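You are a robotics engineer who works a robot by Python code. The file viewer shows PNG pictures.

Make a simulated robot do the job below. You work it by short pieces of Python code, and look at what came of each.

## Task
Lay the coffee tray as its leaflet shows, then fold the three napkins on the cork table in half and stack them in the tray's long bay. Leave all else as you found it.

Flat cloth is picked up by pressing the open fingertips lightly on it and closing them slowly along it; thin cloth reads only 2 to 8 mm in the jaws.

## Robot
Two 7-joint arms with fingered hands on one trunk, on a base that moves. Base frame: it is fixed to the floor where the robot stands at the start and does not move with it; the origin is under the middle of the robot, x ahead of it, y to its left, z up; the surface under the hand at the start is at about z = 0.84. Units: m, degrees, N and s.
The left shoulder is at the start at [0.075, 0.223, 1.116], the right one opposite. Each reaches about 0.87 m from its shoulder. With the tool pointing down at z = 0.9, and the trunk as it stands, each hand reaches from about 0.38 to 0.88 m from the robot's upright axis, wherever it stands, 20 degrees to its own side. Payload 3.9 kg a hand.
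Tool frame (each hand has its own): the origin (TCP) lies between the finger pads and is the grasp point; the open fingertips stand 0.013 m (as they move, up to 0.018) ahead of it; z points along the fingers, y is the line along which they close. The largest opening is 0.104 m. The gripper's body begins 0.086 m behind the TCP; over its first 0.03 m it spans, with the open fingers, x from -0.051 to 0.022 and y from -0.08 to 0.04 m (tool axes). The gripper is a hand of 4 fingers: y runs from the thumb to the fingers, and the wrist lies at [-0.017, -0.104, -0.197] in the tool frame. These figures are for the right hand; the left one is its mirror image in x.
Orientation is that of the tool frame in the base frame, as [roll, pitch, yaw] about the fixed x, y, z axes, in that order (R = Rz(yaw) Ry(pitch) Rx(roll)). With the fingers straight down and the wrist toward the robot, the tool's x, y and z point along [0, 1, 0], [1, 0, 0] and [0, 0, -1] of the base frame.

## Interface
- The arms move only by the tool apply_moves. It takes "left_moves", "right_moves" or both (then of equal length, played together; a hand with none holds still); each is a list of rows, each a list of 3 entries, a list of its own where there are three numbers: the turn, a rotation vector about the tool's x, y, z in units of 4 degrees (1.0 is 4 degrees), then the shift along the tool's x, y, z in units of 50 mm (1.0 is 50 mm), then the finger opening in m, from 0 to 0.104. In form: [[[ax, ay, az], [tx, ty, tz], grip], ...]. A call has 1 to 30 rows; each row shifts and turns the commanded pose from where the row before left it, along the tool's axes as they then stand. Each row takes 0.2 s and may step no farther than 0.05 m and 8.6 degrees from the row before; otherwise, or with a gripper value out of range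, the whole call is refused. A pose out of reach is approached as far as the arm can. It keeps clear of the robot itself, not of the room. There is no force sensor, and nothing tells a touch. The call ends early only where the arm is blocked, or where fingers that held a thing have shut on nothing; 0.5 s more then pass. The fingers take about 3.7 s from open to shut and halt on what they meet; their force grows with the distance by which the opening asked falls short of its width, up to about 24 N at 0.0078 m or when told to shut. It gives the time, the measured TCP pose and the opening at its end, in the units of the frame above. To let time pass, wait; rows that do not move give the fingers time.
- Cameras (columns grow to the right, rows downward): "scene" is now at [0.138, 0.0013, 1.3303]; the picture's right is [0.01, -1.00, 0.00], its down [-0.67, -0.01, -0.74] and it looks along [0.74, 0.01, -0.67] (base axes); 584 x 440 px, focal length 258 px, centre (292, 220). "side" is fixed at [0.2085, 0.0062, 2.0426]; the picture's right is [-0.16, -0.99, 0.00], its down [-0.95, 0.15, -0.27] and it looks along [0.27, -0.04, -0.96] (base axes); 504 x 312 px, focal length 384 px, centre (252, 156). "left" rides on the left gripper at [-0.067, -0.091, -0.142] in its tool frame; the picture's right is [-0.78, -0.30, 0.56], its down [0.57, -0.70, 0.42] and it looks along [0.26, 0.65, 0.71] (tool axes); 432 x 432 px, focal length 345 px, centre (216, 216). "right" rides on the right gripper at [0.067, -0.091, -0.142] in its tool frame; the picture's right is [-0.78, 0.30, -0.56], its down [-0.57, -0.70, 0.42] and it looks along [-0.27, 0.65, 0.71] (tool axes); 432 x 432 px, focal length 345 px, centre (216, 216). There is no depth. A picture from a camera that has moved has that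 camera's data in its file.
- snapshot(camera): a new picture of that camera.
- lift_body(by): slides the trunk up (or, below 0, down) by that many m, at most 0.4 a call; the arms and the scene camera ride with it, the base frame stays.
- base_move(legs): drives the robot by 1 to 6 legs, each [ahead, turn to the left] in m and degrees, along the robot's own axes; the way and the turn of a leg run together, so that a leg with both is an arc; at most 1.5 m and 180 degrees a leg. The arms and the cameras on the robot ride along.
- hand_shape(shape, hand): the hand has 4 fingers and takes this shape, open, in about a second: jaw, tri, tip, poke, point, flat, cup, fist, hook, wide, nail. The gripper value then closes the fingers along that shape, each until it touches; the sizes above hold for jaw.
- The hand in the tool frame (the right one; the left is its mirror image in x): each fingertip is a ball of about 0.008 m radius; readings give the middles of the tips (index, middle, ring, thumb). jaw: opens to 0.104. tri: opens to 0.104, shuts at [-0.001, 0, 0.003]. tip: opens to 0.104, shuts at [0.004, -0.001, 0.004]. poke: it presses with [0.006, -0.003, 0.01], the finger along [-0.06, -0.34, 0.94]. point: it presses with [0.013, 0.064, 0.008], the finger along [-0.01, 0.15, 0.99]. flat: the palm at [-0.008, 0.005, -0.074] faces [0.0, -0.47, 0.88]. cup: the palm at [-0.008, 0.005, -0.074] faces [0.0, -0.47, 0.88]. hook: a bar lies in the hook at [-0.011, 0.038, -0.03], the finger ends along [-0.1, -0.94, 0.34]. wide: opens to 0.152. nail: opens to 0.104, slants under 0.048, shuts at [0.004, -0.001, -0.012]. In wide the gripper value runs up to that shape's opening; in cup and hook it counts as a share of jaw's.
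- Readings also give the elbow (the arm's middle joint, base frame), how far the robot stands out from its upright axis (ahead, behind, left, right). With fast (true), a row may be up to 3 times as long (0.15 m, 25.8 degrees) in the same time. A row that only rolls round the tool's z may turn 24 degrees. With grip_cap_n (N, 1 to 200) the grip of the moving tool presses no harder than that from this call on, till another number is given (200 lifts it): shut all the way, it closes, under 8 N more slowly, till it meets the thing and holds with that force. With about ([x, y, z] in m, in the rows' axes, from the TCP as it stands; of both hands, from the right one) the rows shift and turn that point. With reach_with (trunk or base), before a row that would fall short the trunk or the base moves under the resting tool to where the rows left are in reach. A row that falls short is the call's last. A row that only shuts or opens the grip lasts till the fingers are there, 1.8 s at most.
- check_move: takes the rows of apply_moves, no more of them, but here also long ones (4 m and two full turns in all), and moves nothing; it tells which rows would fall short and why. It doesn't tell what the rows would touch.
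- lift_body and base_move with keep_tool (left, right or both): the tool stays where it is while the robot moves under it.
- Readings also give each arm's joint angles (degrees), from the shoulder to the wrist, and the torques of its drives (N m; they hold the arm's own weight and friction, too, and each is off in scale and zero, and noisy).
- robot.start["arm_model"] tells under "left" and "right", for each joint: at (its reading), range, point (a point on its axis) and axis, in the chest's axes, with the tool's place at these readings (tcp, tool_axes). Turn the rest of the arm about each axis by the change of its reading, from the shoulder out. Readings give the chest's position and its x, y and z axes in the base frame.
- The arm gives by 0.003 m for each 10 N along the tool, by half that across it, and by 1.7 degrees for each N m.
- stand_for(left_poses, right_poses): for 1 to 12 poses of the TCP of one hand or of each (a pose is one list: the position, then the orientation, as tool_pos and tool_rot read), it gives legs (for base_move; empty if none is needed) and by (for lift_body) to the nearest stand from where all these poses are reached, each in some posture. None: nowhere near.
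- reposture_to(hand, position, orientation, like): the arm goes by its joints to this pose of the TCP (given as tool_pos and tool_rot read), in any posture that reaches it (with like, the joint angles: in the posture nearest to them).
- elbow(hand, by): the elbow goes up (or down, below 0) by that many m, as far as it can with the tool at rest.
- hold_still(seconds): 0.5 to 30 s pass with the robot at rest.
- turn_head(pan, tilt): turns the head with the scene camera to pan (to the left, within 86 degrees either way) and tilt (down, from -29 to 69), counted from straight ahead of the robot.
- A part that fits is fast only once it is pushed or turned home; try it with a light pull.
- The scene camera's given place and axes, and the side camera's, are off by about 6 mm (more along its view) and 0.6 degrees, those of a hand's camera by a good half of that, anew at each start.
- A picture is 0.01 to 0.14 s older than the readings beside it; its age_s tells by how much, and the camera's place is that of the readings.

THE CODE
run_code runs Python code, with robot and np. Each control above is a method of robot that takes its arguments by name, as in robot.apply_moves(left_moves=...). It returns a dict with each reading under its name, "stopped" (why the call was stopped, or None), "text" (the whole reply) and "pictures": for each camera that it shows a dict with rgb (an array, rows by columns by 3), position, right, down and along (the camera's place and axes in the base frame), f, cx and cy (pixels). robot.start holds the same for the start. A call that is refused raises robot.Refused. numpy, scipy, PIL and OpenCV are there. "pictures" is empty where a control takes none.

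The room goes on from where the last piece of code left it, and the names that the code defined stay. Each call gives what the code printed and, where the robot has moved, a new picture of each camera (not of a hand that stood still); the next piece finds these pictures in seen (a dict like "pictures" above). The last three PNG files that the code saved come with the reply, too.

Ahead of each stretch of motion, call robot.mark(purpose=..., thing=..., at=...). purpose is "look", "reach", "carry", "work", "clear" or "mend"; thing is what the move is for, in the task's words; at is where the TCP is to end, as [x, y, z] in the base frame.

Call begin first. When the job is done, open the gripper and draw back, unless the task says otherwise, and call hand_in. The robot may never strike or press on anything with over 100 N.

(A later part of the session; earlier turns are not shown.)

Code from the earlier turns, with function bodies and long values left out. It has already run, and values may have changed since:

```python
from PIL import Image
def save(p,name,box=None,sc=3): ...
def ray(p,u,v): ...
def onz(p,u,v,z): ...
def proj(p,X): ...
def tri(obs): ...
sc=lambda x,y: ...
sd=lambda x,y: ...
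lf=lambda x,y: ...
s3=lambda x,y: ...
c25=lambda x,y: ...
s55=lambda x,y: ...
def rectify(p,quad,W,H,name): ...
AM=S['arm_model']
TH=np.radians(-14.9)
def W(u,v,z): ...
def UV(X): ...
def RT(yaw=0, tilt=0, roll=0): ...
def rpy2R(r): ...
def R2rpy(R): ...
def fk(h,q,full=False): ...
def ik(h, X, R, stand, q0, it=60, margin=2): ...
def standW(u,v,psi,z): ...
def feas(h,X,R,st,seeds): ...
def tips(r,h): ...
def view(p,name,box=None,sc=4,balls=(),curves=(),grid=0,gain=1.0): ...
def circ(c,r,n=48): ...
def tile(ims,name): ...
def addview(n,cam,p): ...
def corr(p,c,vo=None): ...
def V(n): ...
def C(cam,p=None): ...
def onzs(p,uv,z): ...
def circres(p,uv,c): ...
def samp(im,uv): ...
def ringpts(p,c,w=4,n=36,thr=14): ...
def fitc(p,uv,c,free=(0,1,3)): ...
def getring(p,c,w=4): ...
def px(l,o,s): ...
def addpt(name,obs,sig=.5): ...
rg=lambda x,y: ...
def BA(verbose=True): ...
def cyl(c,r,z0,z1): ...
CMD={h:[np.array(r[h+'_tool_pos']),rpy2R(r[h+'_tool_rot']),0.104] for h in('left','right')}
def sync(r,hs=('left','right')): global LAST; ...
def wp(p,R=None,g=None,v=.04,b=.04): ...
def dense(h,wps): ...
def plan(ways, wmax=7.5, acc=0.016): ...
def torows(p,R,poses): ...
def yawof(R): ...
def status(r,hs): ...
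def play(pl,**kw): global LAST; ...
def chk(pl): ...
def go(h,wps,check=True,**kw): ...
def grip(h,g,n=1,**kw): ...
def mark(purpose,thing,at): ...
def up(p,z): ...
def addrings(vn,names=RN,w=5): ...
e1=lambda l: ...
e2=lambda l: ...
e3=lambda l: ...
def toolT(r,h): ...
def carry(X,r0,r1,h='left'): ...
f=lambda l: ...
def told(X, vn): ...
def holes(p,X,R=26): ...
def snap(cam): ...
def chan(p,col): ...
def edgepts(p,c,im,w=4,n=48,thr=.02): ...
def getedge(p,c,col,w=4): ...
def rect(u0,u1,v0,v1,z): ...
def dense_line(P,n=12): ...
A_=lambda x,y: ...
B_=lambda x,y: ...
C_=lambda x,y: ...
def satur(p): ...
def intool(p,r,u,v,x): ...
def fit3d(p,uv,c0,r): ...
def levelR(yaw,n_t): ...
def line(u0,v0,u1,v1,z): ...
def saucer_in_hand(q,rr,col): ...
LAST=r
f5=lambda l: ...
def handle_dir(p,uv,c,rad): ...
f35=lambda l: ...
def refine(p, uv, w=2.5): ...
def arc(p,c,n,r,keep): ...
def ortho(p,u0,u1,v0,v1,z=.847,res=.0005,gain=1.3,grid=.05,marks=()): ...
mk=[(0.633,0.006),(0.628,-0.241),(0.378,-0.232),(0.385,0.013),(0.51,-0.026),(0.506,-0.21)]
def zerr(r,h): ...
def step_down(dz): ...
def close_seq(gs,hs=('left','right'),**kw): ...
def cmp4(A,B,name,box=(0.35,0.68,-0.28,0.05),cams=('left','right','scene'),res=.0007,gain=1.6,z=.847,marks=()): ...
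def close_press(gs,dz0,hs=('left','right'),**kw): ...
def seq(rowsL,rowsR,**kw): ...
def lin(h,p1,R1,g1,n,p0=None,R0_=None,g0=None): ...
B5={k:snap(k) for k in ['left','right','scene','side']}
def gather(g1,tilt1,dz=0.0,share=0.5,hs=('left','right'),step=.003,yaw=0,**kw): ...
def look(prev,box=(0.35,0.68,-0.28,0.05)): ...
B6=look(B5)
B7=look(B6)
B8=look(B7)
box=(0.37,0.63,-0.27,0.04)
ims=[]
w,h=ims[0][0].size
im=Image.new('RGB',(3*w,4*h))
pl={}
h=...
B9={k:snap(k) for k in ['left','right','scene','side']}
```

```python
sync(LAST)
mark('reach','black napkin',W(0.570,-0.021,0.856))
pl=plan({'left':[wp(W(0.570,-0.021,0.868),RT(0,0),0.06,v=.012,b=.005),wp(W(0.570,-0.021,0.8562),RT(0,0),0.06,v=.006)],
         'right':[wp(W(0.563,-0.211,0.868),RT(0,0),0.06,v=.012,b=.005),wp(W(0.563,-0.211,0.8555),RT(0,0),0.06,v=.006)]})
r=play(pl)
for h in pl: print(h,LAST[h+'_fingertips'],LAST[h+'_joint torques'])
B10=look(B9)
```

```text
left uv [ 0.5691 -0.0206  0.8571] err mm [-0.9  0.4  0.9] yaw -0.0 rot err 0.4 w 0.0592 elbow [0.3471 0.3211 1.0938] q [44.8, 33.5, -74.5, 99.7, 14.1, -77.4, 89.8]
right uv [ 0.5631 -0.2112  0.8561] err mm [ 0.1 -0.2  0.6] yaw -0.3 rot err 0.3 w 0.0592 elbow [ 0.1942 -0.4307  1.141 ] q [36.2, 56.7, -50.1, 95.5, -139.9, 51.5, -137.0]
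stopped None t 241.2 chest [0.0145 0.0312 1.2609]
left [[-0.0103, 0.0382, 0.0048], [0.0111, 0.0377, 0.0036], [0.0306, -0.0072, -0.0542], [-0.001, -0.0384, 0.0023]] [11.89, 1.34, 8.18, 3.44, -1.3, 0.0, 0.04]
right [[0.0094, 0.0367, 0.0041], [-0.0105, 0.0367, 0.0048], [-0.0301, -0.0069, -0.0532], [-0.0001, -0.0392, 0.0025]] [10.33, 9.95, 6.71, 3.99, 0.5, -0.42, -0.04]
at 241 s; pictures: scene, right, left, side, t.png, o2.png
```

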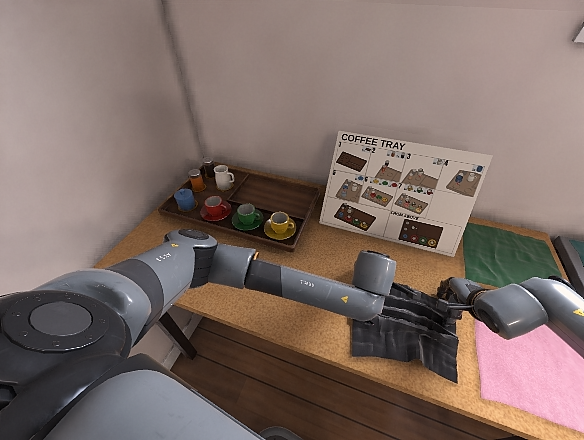

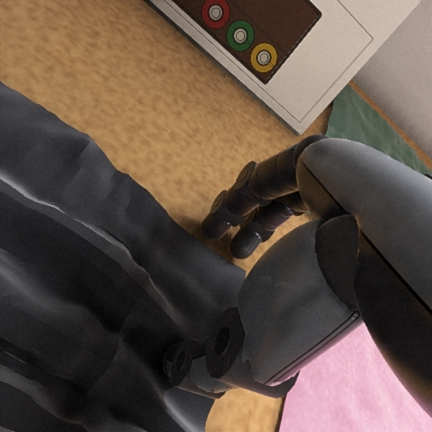

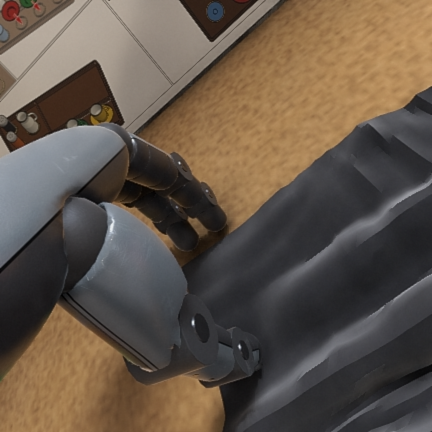

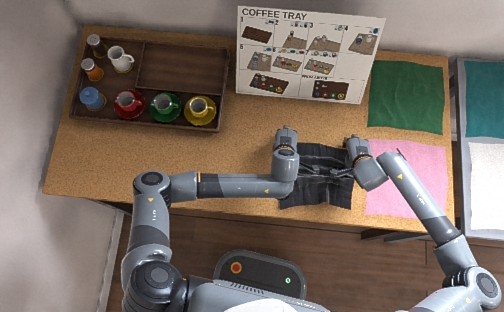

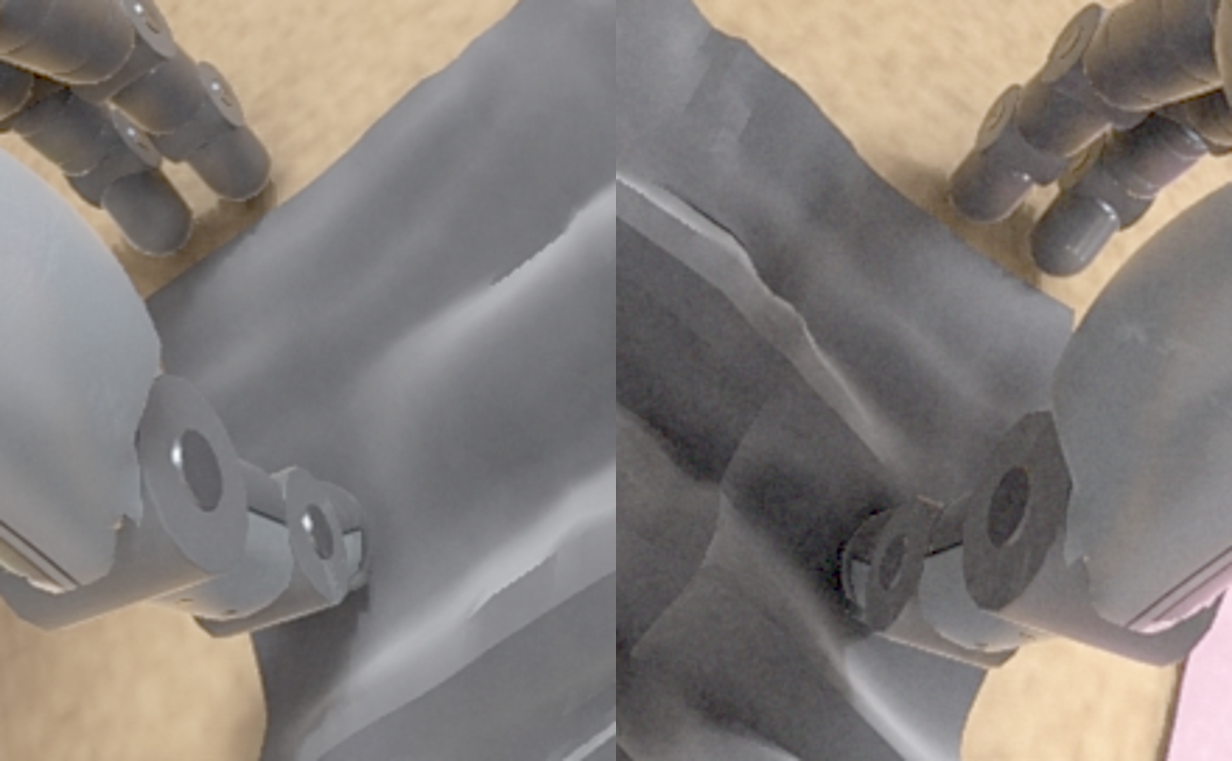

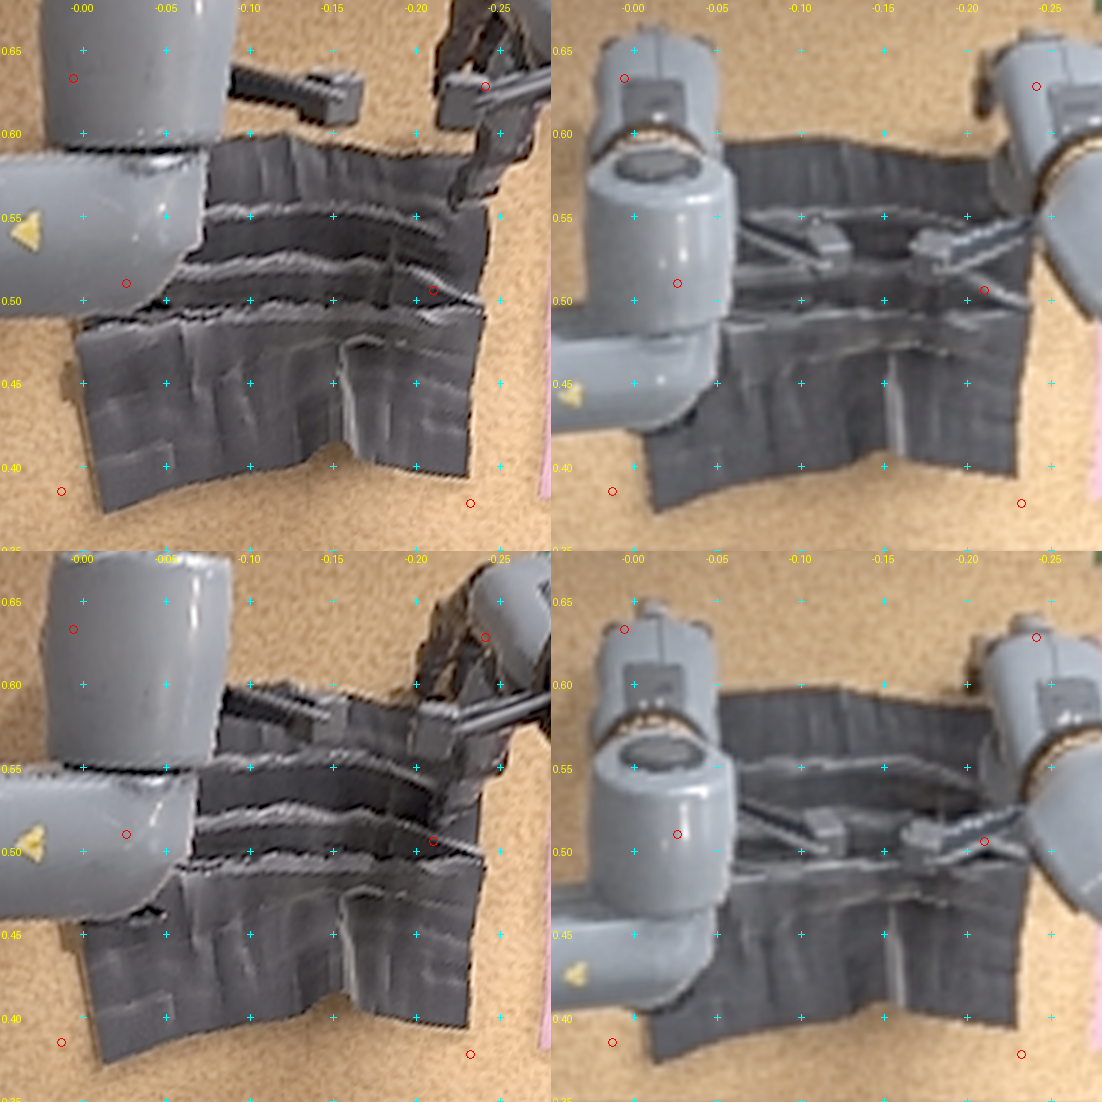

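```python
mark('work','black napkin',W(0.55,-0.021,0.856))
def slowclose(g1,share,dz=0.0,hs=('left','right'),rep=2,tilt=None,**kw):
    pl={}
    n=int(round((CMD[hs[0]][2]-g1)/.003))
    for h in hs:
        d=dz[h] if isinstance(dz,dict) else dz
        p0,R,g0=CMD[h];y=R[:,1].copy();y[2]=0;y/=np.linalg.norm(y)
        rows=[]
        for i in range(n*rep):
            t=(i+1)/(n*rep);g=g0+(g1-g0)*(i//rep+1)/n
            rows.append((p0-y*(g0-g1)*share*t-np.array([0,0,d*min(1,(i+1)/2)+.00003*(i+1)*(share==0)]),R,g))
        pl[h]=rows
    try: play(pl,**kw)
    except RuntimeError as e: print(e)
    for h in hs: print(h,LAST[h+'_fingertips'],LAST[h+'_joint torques'])
slowclose(0.033,0.5,dz={'left':.0007,'right':.0007},grip_cap_n=6)
B11=look(B10)
```

```text
left uv [ 0.5562 -0.0201  0.8571] err mm [-0.3  0.9  1.6] yaw 0.1 rot err 0.4 w 0.0298 elbow [0.3421 0.3249 1.0911] q [43.6, 33.9, -74.8, 102.1, 12.7, -78.9, 90.7]
right uv [ 0.5496 -0.2112  0.8561] err mm [ 0.1 -0.2  1.3] yaw -0.3 rot err 0.4 w 0.0273 elbow [ 0.1874 -0.4356  1.1439] q [35.0, 58.2, -50.1, 98.4, -140.5, 52.2, -135.5]
stopped None t 246.6 chest [0.0146 0.0312 1.2609]
left [[-0.0091, 0.0246, 0.004], [0.0116, 0.0239, 0.0049], [0.0306, -0.0072, -0.0542], [-0.0001, -0.0219, 0.0029]] [10.83, 0.01, 6.75, 3.94, -0.36, -0.16, -0.16]
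right [[0.0091, 0.0215, 0.004], [-0.0112, 0.0219, 0.0039], [-0.03, -0.0054, -0.0599], [-0.0003, -0.0202, 0.0033]] [10.06, 10.97, 5.87, 4.38, 0.61, -0.12, -0.17]
at 247 s; pictures: scene, right, left, side, t.png, o2.png
```

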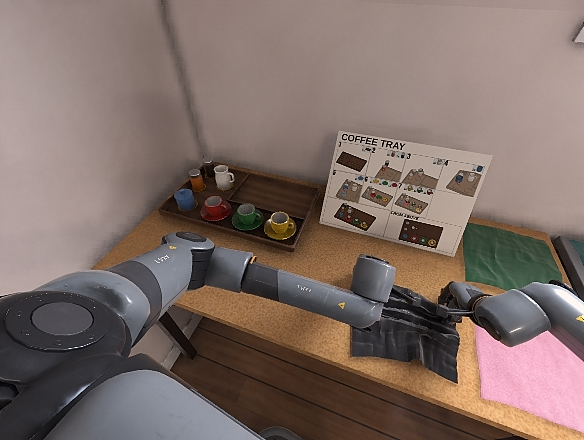

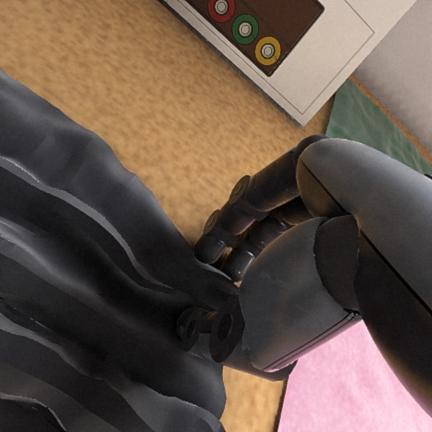

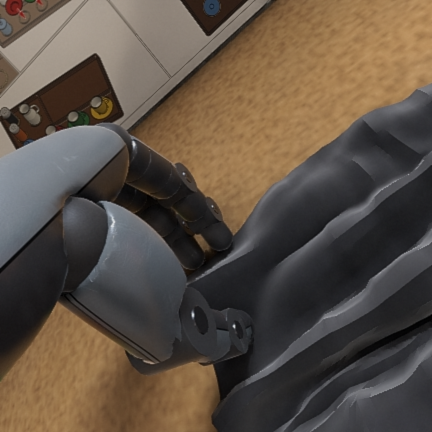

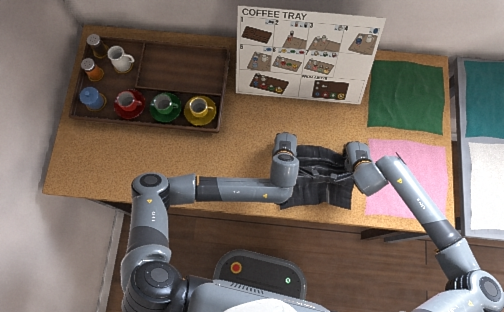

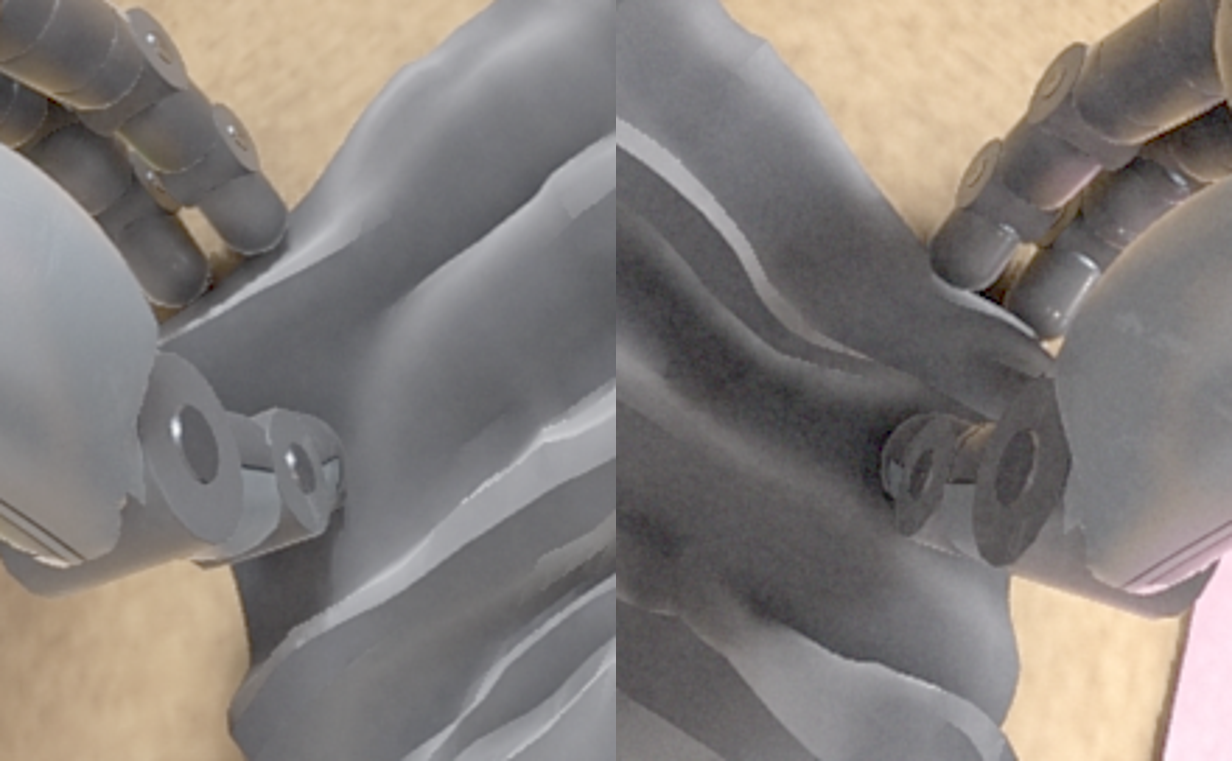

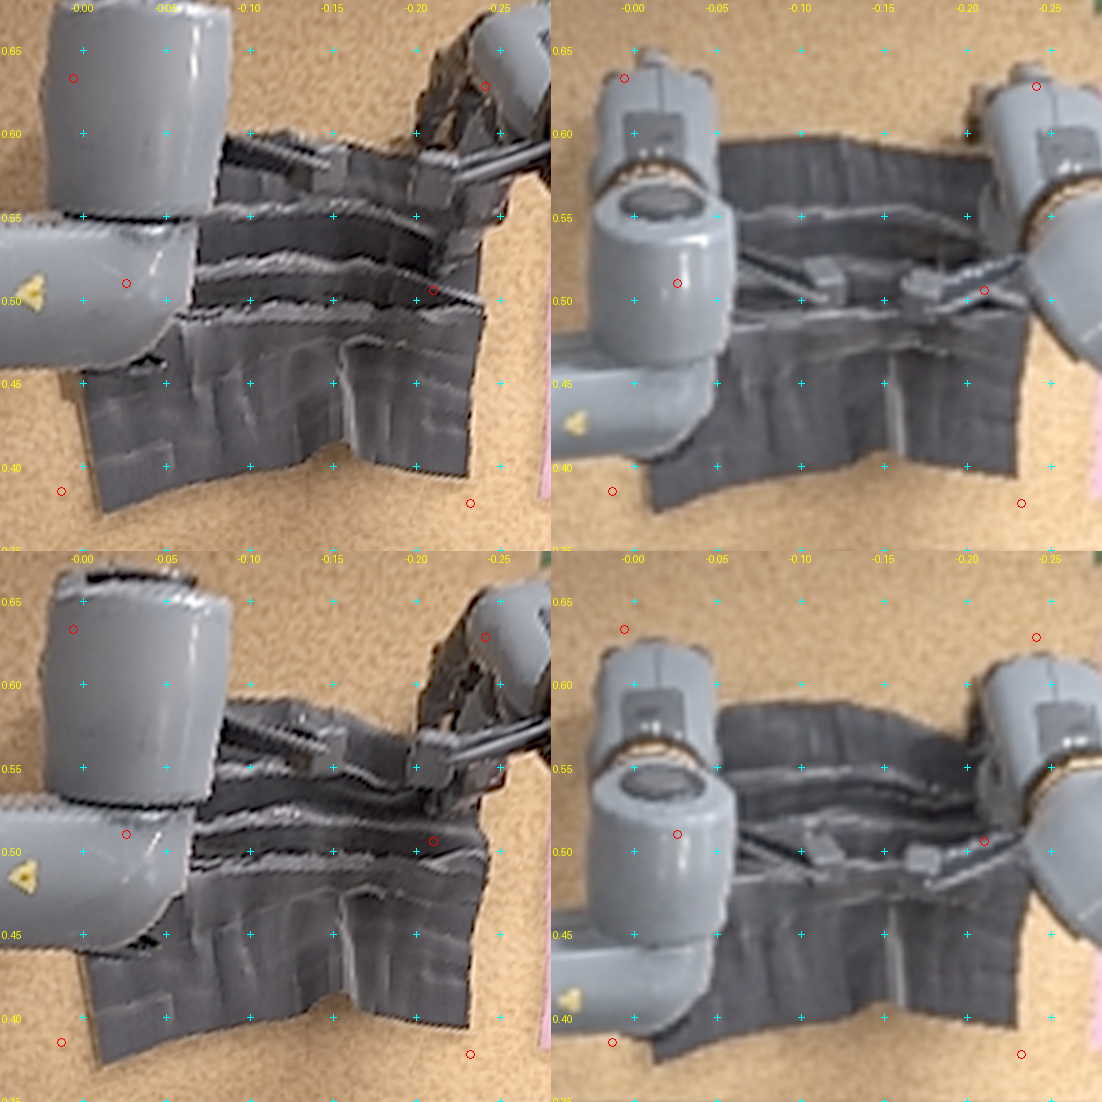

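```python
slowclose(0.015,0.35,dz=0.0,rep=1)
def shut(hs=('left','right'),n=6,**kw):
    try: play({h:[(CMD[h][0]-[0,0,.00005*(i+1)],CMD[h][1],0.0) for i in range(n)] for h in hs},**kw)
    except RuntimeError as e: print(e)
    for h in hs: print(h,LAST[h+'_fingertips'],LAST[h+'_joint torques'])
shut(grip_cap_n=20)
B12=look(B11)
```

```text
left uv [ 0.5494 -0.0199  0.8564] err mm [-0.8  1.1  0.9] yaw -0.0 rot err 0.4 w 0.0172 elbow [0.3424 0.3269 1.092 ] q [43.8, 34.4, -75.7, 103.2, 12.7, -79.3, 91.7]
right uv [ 0.5431 -0.2113  0.8558] err mm [-0.1 -0.3  1. ] yaw -0.3 rot err 0.4 w 0.0168 elbow [ 0.1827 -0.4378  1.1452] q [34.4, 59.0, -50.1, 99.8, -141.0, 52.3, -134.7]
stopped None t 248.8 chest [0.0146 0.031  1.2612]
left [[-0.0075, 0.0141, 0.0029], [0.0108, 0.0149, 0.0029], [0.0296, -0.0066, -0.0649], [0.0006, -0.0133, 0.0018]] [11.85, 0.72, 7.63, 3.37, -1.04, -0.2, -0.1]
right [[0.0077, 0.0147, 0.0032], [-0.0108, 0.0145, 0.0032], [-0.0307, -0.0069, -0.0614], [-0.0003, -0.0122, 0.0019]] [9.39, 10.06, 6.04, 3.99, 0.44, -0.29, -0.16]
left uv [ 0.5489 -0.0209  0.8571] err mm [-1.3  0.1  1.9] yaw -0.0 rot err 0.4 w 0.0048 elbow [0.3424 0.3269 1.092 ] q [43.8, 34.3, -75.8, 103.3, 12.6, -79.4, 91.8]
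right uv [ 0.5433 -0.2111  0.8566] err mm [ 0.1 -0.1  2.1] yaw -0.3 rot err 0.3 w 0.0055 elbow [ 0.1827 -0.4378  1.1452] q [34.4, 59.0, -50.0, 99.8, -141.0, 52.3, -134.6]
stopped None t 250.6 chest [0.0144 0.031  1.2612]
left [[-0.007, 0.0079, 0.004], [0.012, 0.0046, 0.0021], [0.0296, -0.0045, -0.0636], [-0.0012, -0.0059, 0.0006]] [10.68, 1.12, 7.22, 2.88, -0.69, -0.36, -0.06]
right [[0.008, 0.0097, 0.0038], [-0.0117, 0.0104, 0.0024], [-0.03, -0.0051, -0.0637], [-0.002, -0.0057, 0.0008]] [8.81, 9.87, 5.1, 3.57, 0.6, -0.02, -0.25]
at 251 s; pictures: scene, right, left, side, t.png, o2.png
```

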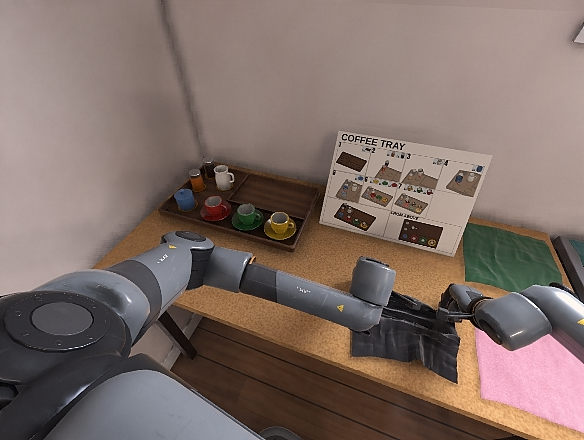

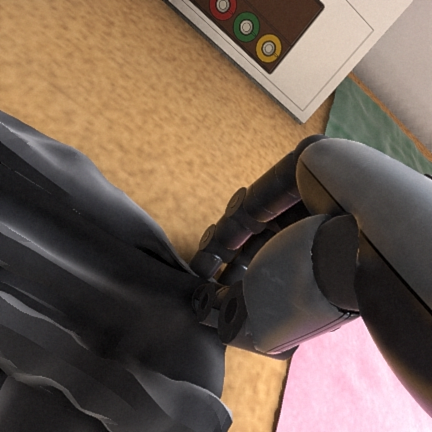

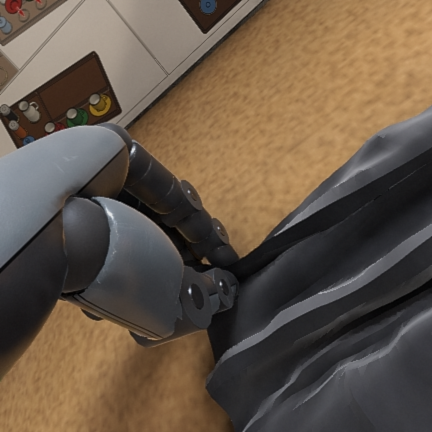

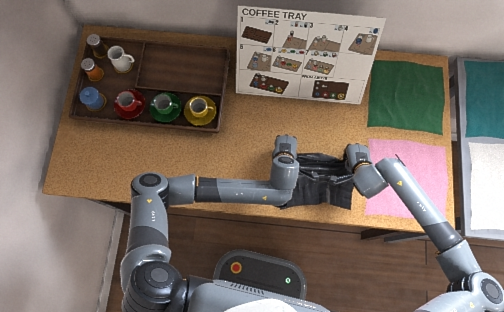

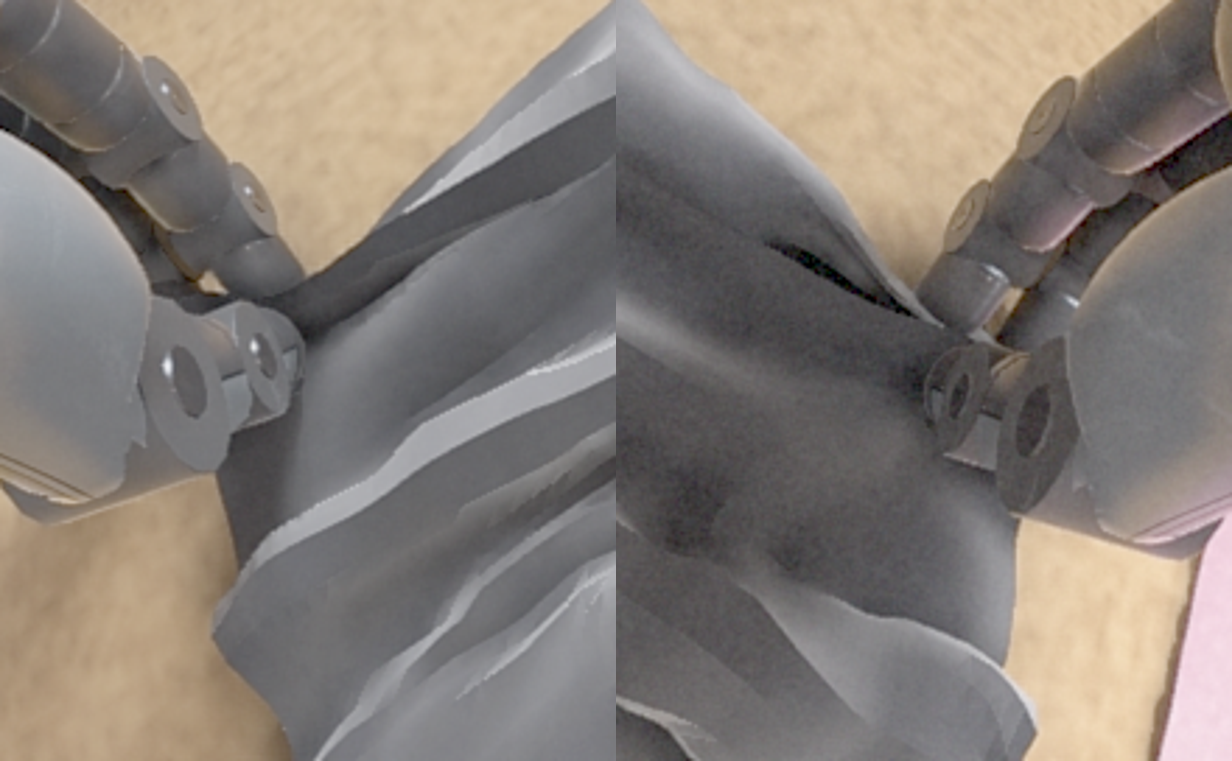

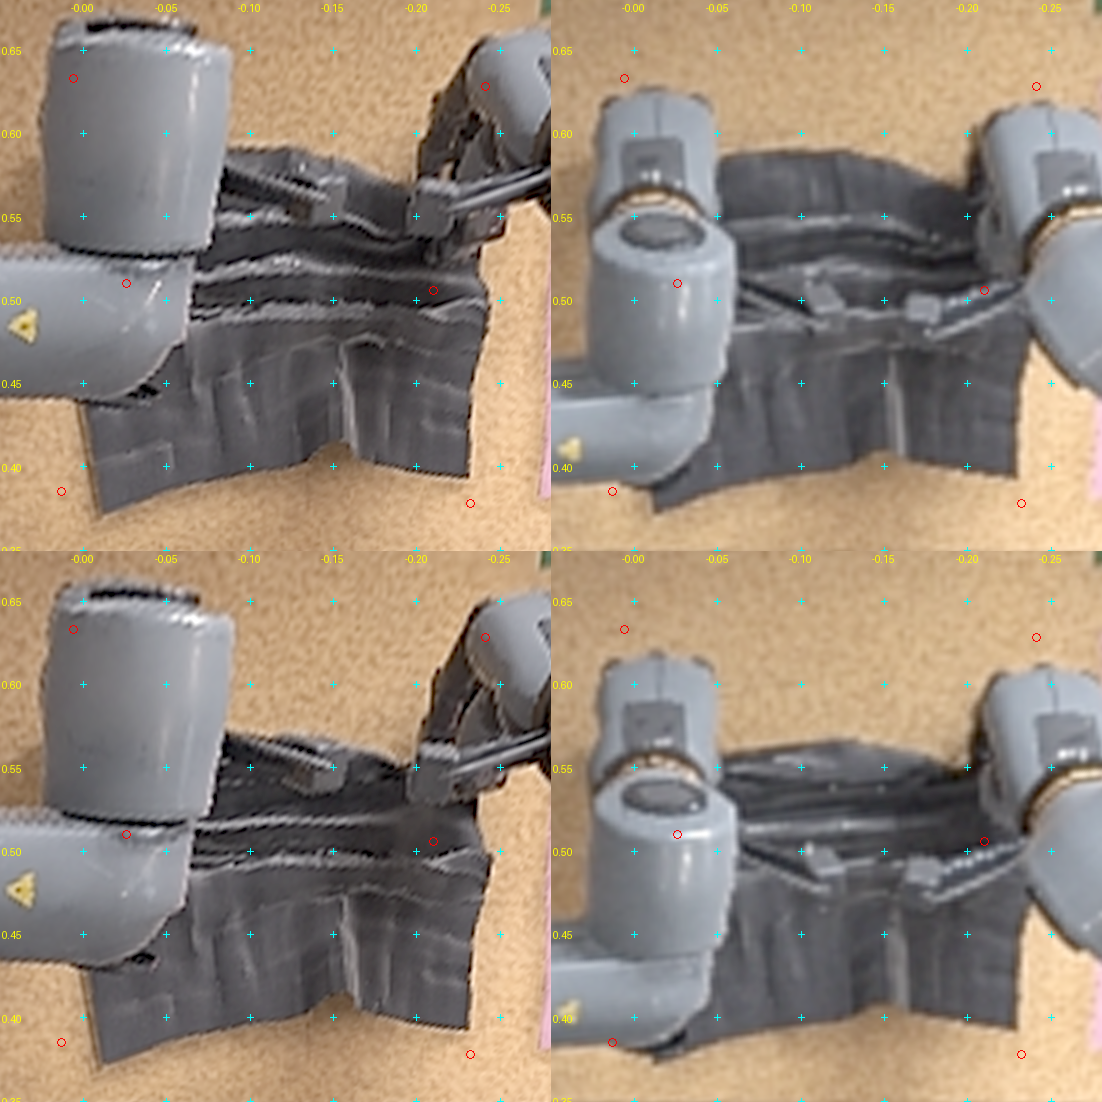

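```python
qNow={h:np.array(LAST[h+'_joint angles']) for h in ('left','right')}
RG=np.array(AM['left']['range'])
def chain(h,poses,st,q0,margin=10):
    q=q0.copy();out=[]
    for X,R in poses:
        q,e,ps=ik(h,X,R,st,q,80,margin=margin)
        out.append((q.copy(),e,UV(ps[3]),np.linalg.norm(ps[5]-ps[1])))
    return out
def bayposes(v): return [(W(0.74,v,1.17),RT(0)),(W(0.885,v,1.13),RT(0)),(W(0.885,v,1.08),RT(0)),(W(0.757,v,0.96),RT(0)),(W(0.86,v,0.875),RT(0))]
for st in [(0.19,0.03,14,1.26),(0.19,0.03,20,1.26),(0.19,0.03,25,1.26),(0.17,0.05,22,1.26),(0.21,0.05,22,1.26),(0.19,0.03,20,1.32),(0.19,0.03,20,1.20)]:
    print(st)
    for h,v in (('left',0.448),('right',0.258)):
        o=chain(h,bayposes(v),standW(*st),qNow[h])
        print('  ',h,'err',[round(x[1],3) for x in o],'d',[round(x[3],2) for x in o],'q',np.round(o[1][0]),np.round(o[-1][0]),'elb',np.round(o[-1][2],2))
```

```text
(0.19, 0.03, 14, 1.26)
   left err [np.float64(0.0), np.float64(0.0), np.float64(0.0), np.float64(0.0), np.float64(0.0)] d [np.float64(0.47), np.float64(0.59), np.float64(0.59), np.float64(0.49), np.float64(0.6)] q [ 74.  49. -54.  66.  71. -64.  16.] [ 55.  41. -62.  60.  60. -39.  19.] elb [0.41 0.45 1.16]
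   right err [np.float64(0.0), np.float64(0.0), np.float64(0.0), np.float64(0.0), np.float64(0.0)] d [np.float64(0.51), np.float64(0.6), np.float64(0.6), np.float64(0.53), np.float64(0.62)] q [  88.   13.  -45.   40. -143.   82. -129.] [  70.    3.  -54.   31. -153.   60. -118.] elb [ 0.57 -0.03  1.17]
(0.19, 0.03, 20, 1.26)
   left err [np.float64(0.0), np.float64(0.0), np.float64(0.0), np.float64(0.0), np.float64(0.0)] d [np.float64(0.49), np.float64(0.62), np.float64(0.61), np.float64(0.51), np.float64(0.62)] q [ 80.  37. -57.  54.  72. -63.  12.] [ 61.  29. -65.  47.  65. -39.  12.] elb [0.42 0.42 1.16]
   right err [np.float64(0.0), np.float64(0.0), np.float64(0.0), np.float64(0.0), np.float64(0.0)] d [np.float64(0.49), np.float64(0.58), np.float64(0.58), np.float64(0.51), np.float64(0.6)] q [  85.   25.  -51.   51. -137.   85. -123.] [  67.   16.  -61.   45. -148.   65. -111.] elb [ 0.6  -0.05  1.17]
(0.19, 0.03, 25, 1.26)
   left err [np.float64(0.0), np.float64(0.0), np.float64(0.0), np.float64(0.0), np.float64(0.0)] d [np.float64(0.51), np.float64(0.63), np.float64(0.63), np.float64(0.53), np.float64(0.64)] q [ 86.  25. -58.  39.  75. -61.   5.] [ 69.  13. -65.  24.  76. -37.  -3.] elb [0.43 0.36 1.17]
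   right err [np.float64(0.0), np.float64(0.0), np.float64(0.0), np.float64(0.0), np.float64(0.0)] d [np.float64(0.47), np.float64(0.56), np.float64(0.56), np.float64(0.49), np.float64(0.58)] q [  83.   35.  -54.   59. -133.   86. -120.] [  65.   26.  -64.   54. -145.   67. -106.] elb [ 0.63 -0.06  1.17]
(0.17, 0.05, 22, 1.26)
   left err [np.float64(0.0), np.float64(0.0), np.float64(0.0), np.float64(0.0), np.float64(0.001)] d [np.float64(0.51), np.float64(0.64), np.float64(0.63), np.float64(0.53), np.float64(0.64)] q [ 86.  25. -58.  38.  74. -61.   7.] [ 71.  12. -70.  20.  81. -36.  -2.] elb [0.43 0.37 1.18]
   right err [np.float64(0.0), np.float64(0.0), np.float64(0.0), np.float64(0.0), np.float64(0.0)] d [np.float64(0.48), np.float64(0.57), np.float64(0.57), np.float64(0.5), np.float64(0.59)] q [  82.   31.  -48.   54. -138.   85. -126.] [  64.   22.  -58.   49. -149.   65. -113.] elb [ 0.59 -0.05  1.16]
(0.21, 0.05, 22, 1.26)
   left err [np.float64(0.0), np.float64(0.0), np.float64(0.0), np.float64(0.0), np.float64(0.0)] d [np.float64(0.47), np.float64(0.6), np.float64(0.6), np.float64(0.49), np.float64(0.61)] q [ 79.  38. -57.  63.  70. -64.  18.] [ 59.  31. -66.  57.  58. -40.  21.] elb [0.41 0.46 1.15]
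   right err [np.float64(0.0), np.float64(0.0), np.float64(0.0), np.float64(0.0), np.float64(0.0)] d [np.float64(0.45), np.float64(0.54), np.float64(0.54), np.float64(0.47), np.float64(0.56)] q [  83.   36.  -56.   65. -130.   87. -117.] [  66.   27.  -68.   60. -144.   68. -103.] elb [ 0.64 -0.07  1.17]
(0.19, 0.03, 20, 1.32)
   left err [np.float64(0.0), np.float64(0.0), np.float64(0.0), np.float64(0.0), np.float64(0.003)] d [np.float64(0.48), np.float64(0.61), np.float64(0.62), np.float64(0.53), np.float64(0.64)] q [ 76.  37. -60.  55.  72. -57.  13.] [ 66.  16. -77.  21.  89. -29.  -6.] elb [0.45 0.36 1.21]
   right err [np.float64(0.0), np.float64(0.0), np.float64(0.0), np.float64(0.0), np.float64(0.0)] d [np.float64(0.48), np.float64(0.58), np.float64(0.58), np.float64(0.52), np.float64(0.62)] q [  76.   22.  -45.   54. -147.   83. -123.] [  64.    8.  -58.   31. -154.   56. -113.] elb [ 0.58 -0.02  1.21]
(0.19, 0.03, 20, 1.2)
   left err [np.float64(0.0), np.float64(0.0), np.float64(0.0), np.float64(0.0), np.float64(0.0)] d [np.float64(0.5), np.float64(0.62), np.float64(0.62), np.float64(0.5), np.float64(0.61)] q [ 86.  36. -54.  49.  73. -69.   9.] [ 62.  35. -61.  58.  63. -46.  16.] elb [0.41 0.45 1.12]
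   right err [np.float64(0.0), np.float64(0.0), np.float64(0.0), np.float64(0.0), np.float64(0.0)] d [np.float64(0.5), np.float64(0.59), np.float64(0.58), np.float64(0.49), np.float64(0.58)] q [  93.   27.  -55.   47. -130.   86. -126.] [  73.   22.  -65.   52. -140.   70. -110.] elb [ 0.62 -0.07  1.14]
at 251 s; pictures: none, as the robot has not moved
```

```python
mark('carry','black napkin',W(0.50,-0.021,1.17))
pl=plan({'left':[wp(W(0.547,-0.021,0.90),RT(0),0.0,v=.015)],'right':[wp(W(0.543,-0.211,0.90),RT(0),0.0,v=.015)]})
r=play(pl)
B13=look(B12)
if r['left_width']>0.002 and r['right_width']>0.002:
    pl=plan({'left':[wp(W(0.50,-0.021,1.0),RT(0),0.0,v=.03),wp(W(0.50,-0.021,1.17),RT(0),0.0,v=.03)],'right':[wp(W(0.50,-0.211,1.0),RT(0),0.0,v=.03),wp(W(0.50,-0.211,1.17),RT(0),0.0,v=.03)]})
    if chk(pl): r=play(pl)
```

```text
left uv [ 0.5455 -0.0207  0.9011] err mm [-1.5  0.3  1.1] yaw -0.0 rot err 0.4 w 0.0021 elbow [0.3484 0.3316 1.102 ] q [45.1, 35.9, -72.1, 109.3, 15.7, -85.0, 89.6]
right uv [ 0.5426 -0.2116  0.901 ] err mm [-0.4 -0.6  1. ] yaw -0.3 rot err 0.4 w 0.0053 elbow [ 0.1833 -0.4469  1.1658] q [36.8, 62.7, -48.0, 104.2, -136.2, 56.4, -135.1]
stopped None t 251.9 chest [0.0149 0.0309 1.2612]
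left uv [ 0.4981 -0.0216  1.1709] err mm [-1.9 -0.6  0.9] yaw -0.3 rot err 0.3 w 0.0019 elbow [0.4057 0.3347 1.2738] q [77.4, 48.1, -58.1, 130.7, 58.7, -106.5, 96.5]
right uv [ 0.5007 -0.2109  1.1709] err mm [0.7 0.1 0.9] yaw -0.1 rot err 0.3 w 0.0053 elbow [ 0.1738 -0.4709  1.276 ] q [53.5, 78.7, -29.1, 116.4, -105.2, 81.2, -139.3]
stopped None t 254.8 chest [0.0149 0.031  1.2606]
at 255 s; pictures: scene, right, left, side, t.png, o2.png
```

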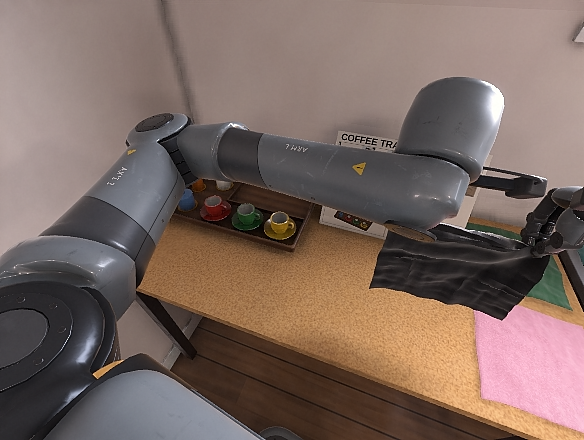

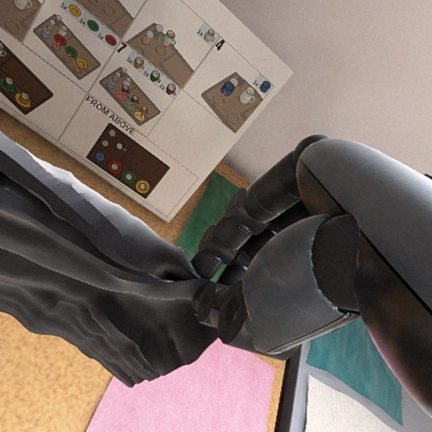

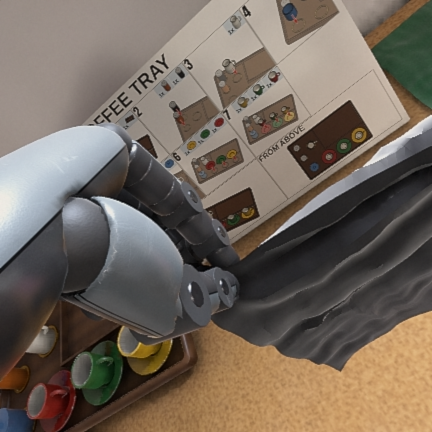

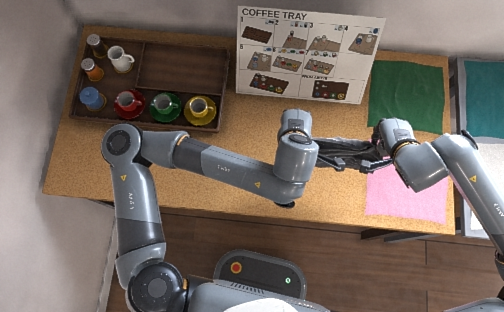

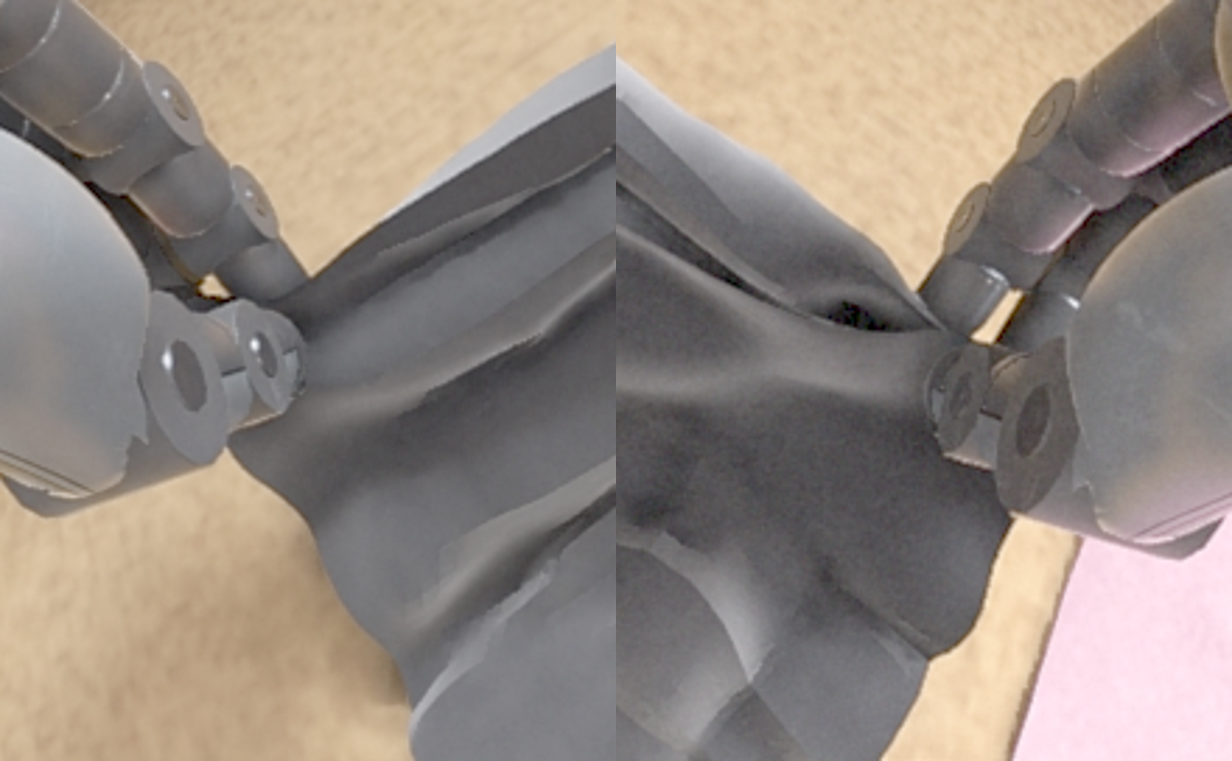

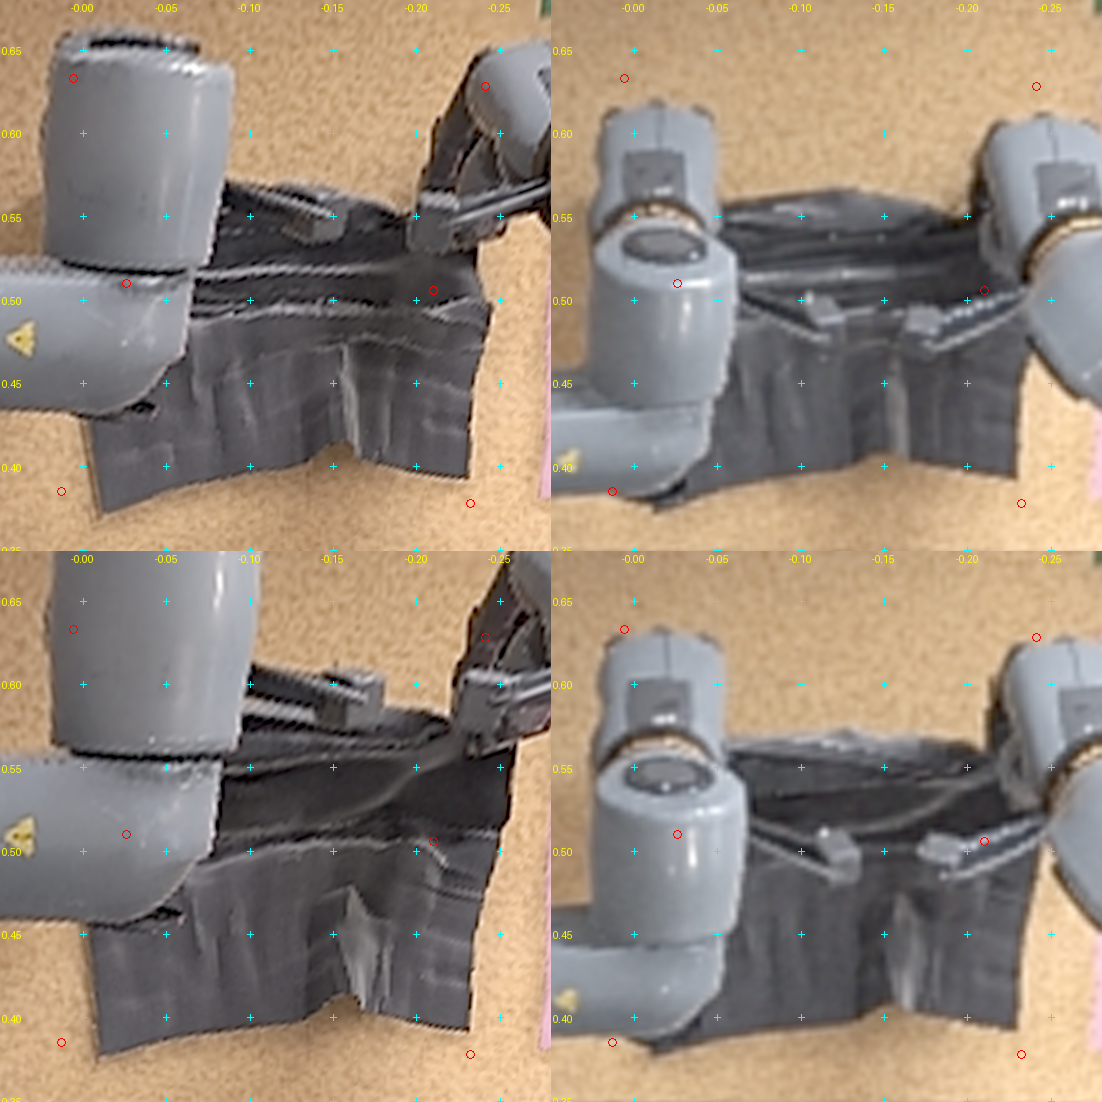

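```python
H0={k:snap(k) for k in ['left','right','scene','side']}
view(H0['scene'],'t.png',(350,190,584,340),5,grid=10,gain=1.8)
ims=[view(H0['left'],None,(200,230,432,400),3,gain=2.0,grid=20),view(H0['right'],None,(0,250,232,420),3,gain=2.0,grid=20)]
w,h=ims[0].size;im=Image.new('RGB',(2*w,h))
for i,x in enumerate(ims): im.paste(x,(i*w,0))
im.save('t2.png')
```

```text
at 256 s; pictures: t.png, t2.png
```

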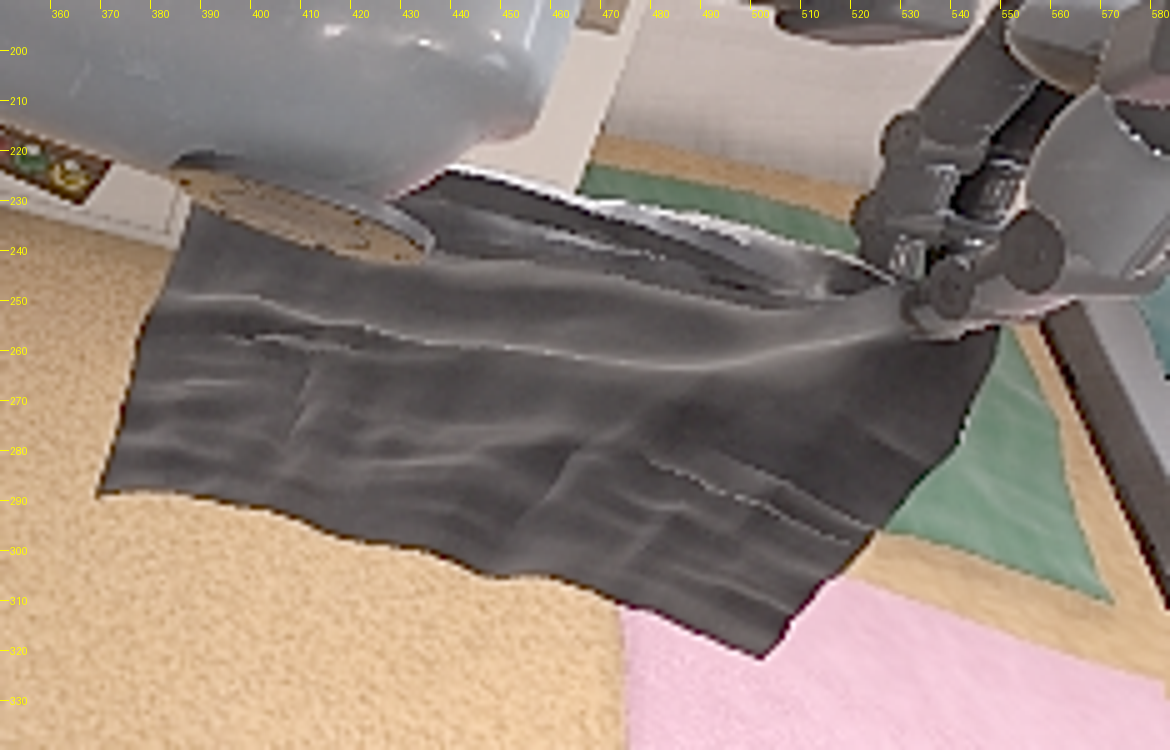

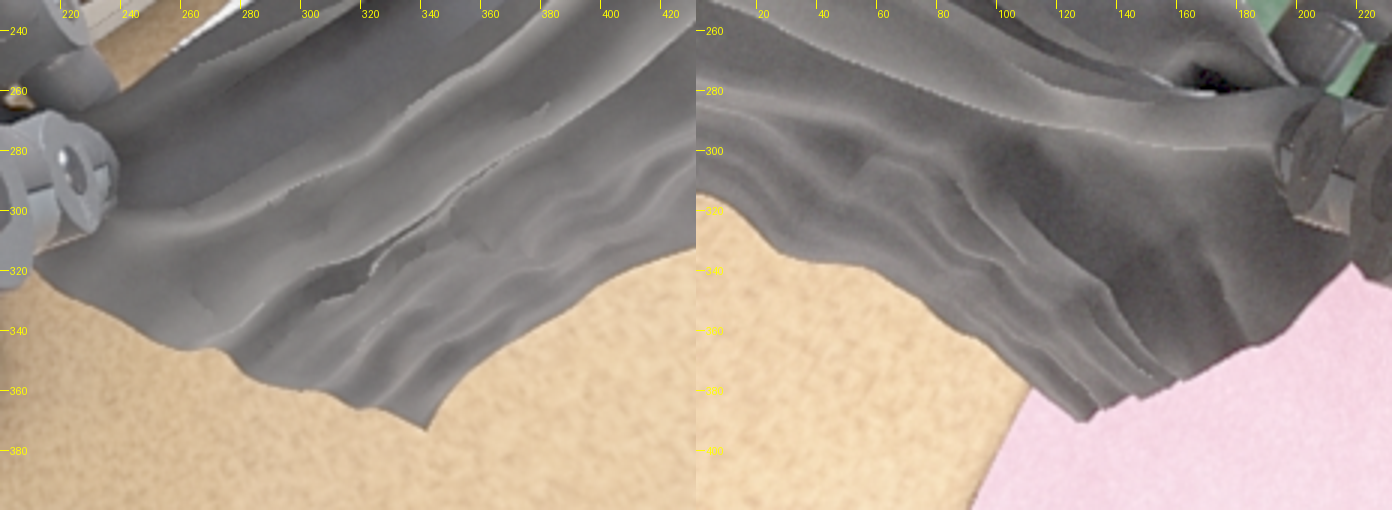

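```python
X,e=tri([(H0['scene'],369.2,289.3),(H0['left'],342,373.3)]);print('BL',UV(X),e)
X,e=tri([(H0['scene'],502.3,322),(H0['right'],129.5,390.5)]);print('BR',UV(X),e)
# bottom edge on the hanging plane
def onu(p,x,y,u):
    o,d=ray(p,x,y);o=UV(o);d=UV(d);return o+d*(u-o[0])/d[0]
for x,y in [(369.2,289.3),(400,291.5),(430,299.5),(450,305.5),(475,311),(502.3,322),(388,230),(550,255),(440,224),(480,231)]:
    print((x,y),np.round(onu(H0['scene'],x,y,0.50),4))
```

```text
BL [ 0.4718 -0.0103  0.9734] [[0.4, 0.5], [-1.5, -0.4]]
BR [ 0.4768 -0.2552  0.9902] [[-0.3, -0.2], [0.3, 0.6]]
(369.2, 289.3) [ 0.5    -0.0147  0.9315]
(400, 291.5) [ 0.5    -0.0764  0.9582]
(430, 299.5) [ 0.5    -0.1377  0.9609]
(450, 305.5) [ 0.5    -0.1776  0.9603]
(475, 311) [ 0.5    -0.2226  0.9664]
(502.3, 322) [ 0.5    -0.2776  0.9559]
(388, 230) [ 0.5    -0.0052  1.1333]
(550, 255) [ 0.5    -0.2357  1.1618]
(440, 224) [ 0.5    -0.0766  1.1738]
(480, 231) [ 0.5    -0.1331  1.1778]
at 256 s; pictures: none, as the robot has not moved
```

```python
mark('carry','black napkin',W(0.86,0.45,0.885))
def basepose(r):
    x,y,hd=r['robot x, y, heading'];p=UV(np.array([x,y,0]));return p[0],p[1],hd-np.degrees(TH)
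r=robot.base_move(legs=[[0.187,24.4]]);sync(r)
print(r['stopped'],basepose(r));status(r,('left','right'))
```

```text
None (np.float64(0.20625317914783098), np.float64(0.04815356779526055), np.float64(16.500000000000004))
left uv [0.6681 0.1969 1.171 ] err mm [0. 0. 0.] yaw 24.4 rot err 0.0 w 0.0019 elbow [0.4374 0.4828 1.2738] q [77.4, 47.9, -58.1, 130.5, 58.7, -106.7, 96.9]
right uv [0.7471 0.0247 1.171 ] err mm [0. 0. 0.] yaw 24.1 rot err 0.0 w 0.0053 elbow [ 0.5558 -0.3466  1.276 ] q [53.5, 78.7, -29.2, 116.4, -105.2, 81.2, -139.2]
stopped None t 258.7 chest [0.2053 0.046  1.2607]
at 259 s; pictures: scene, right, left, side
```

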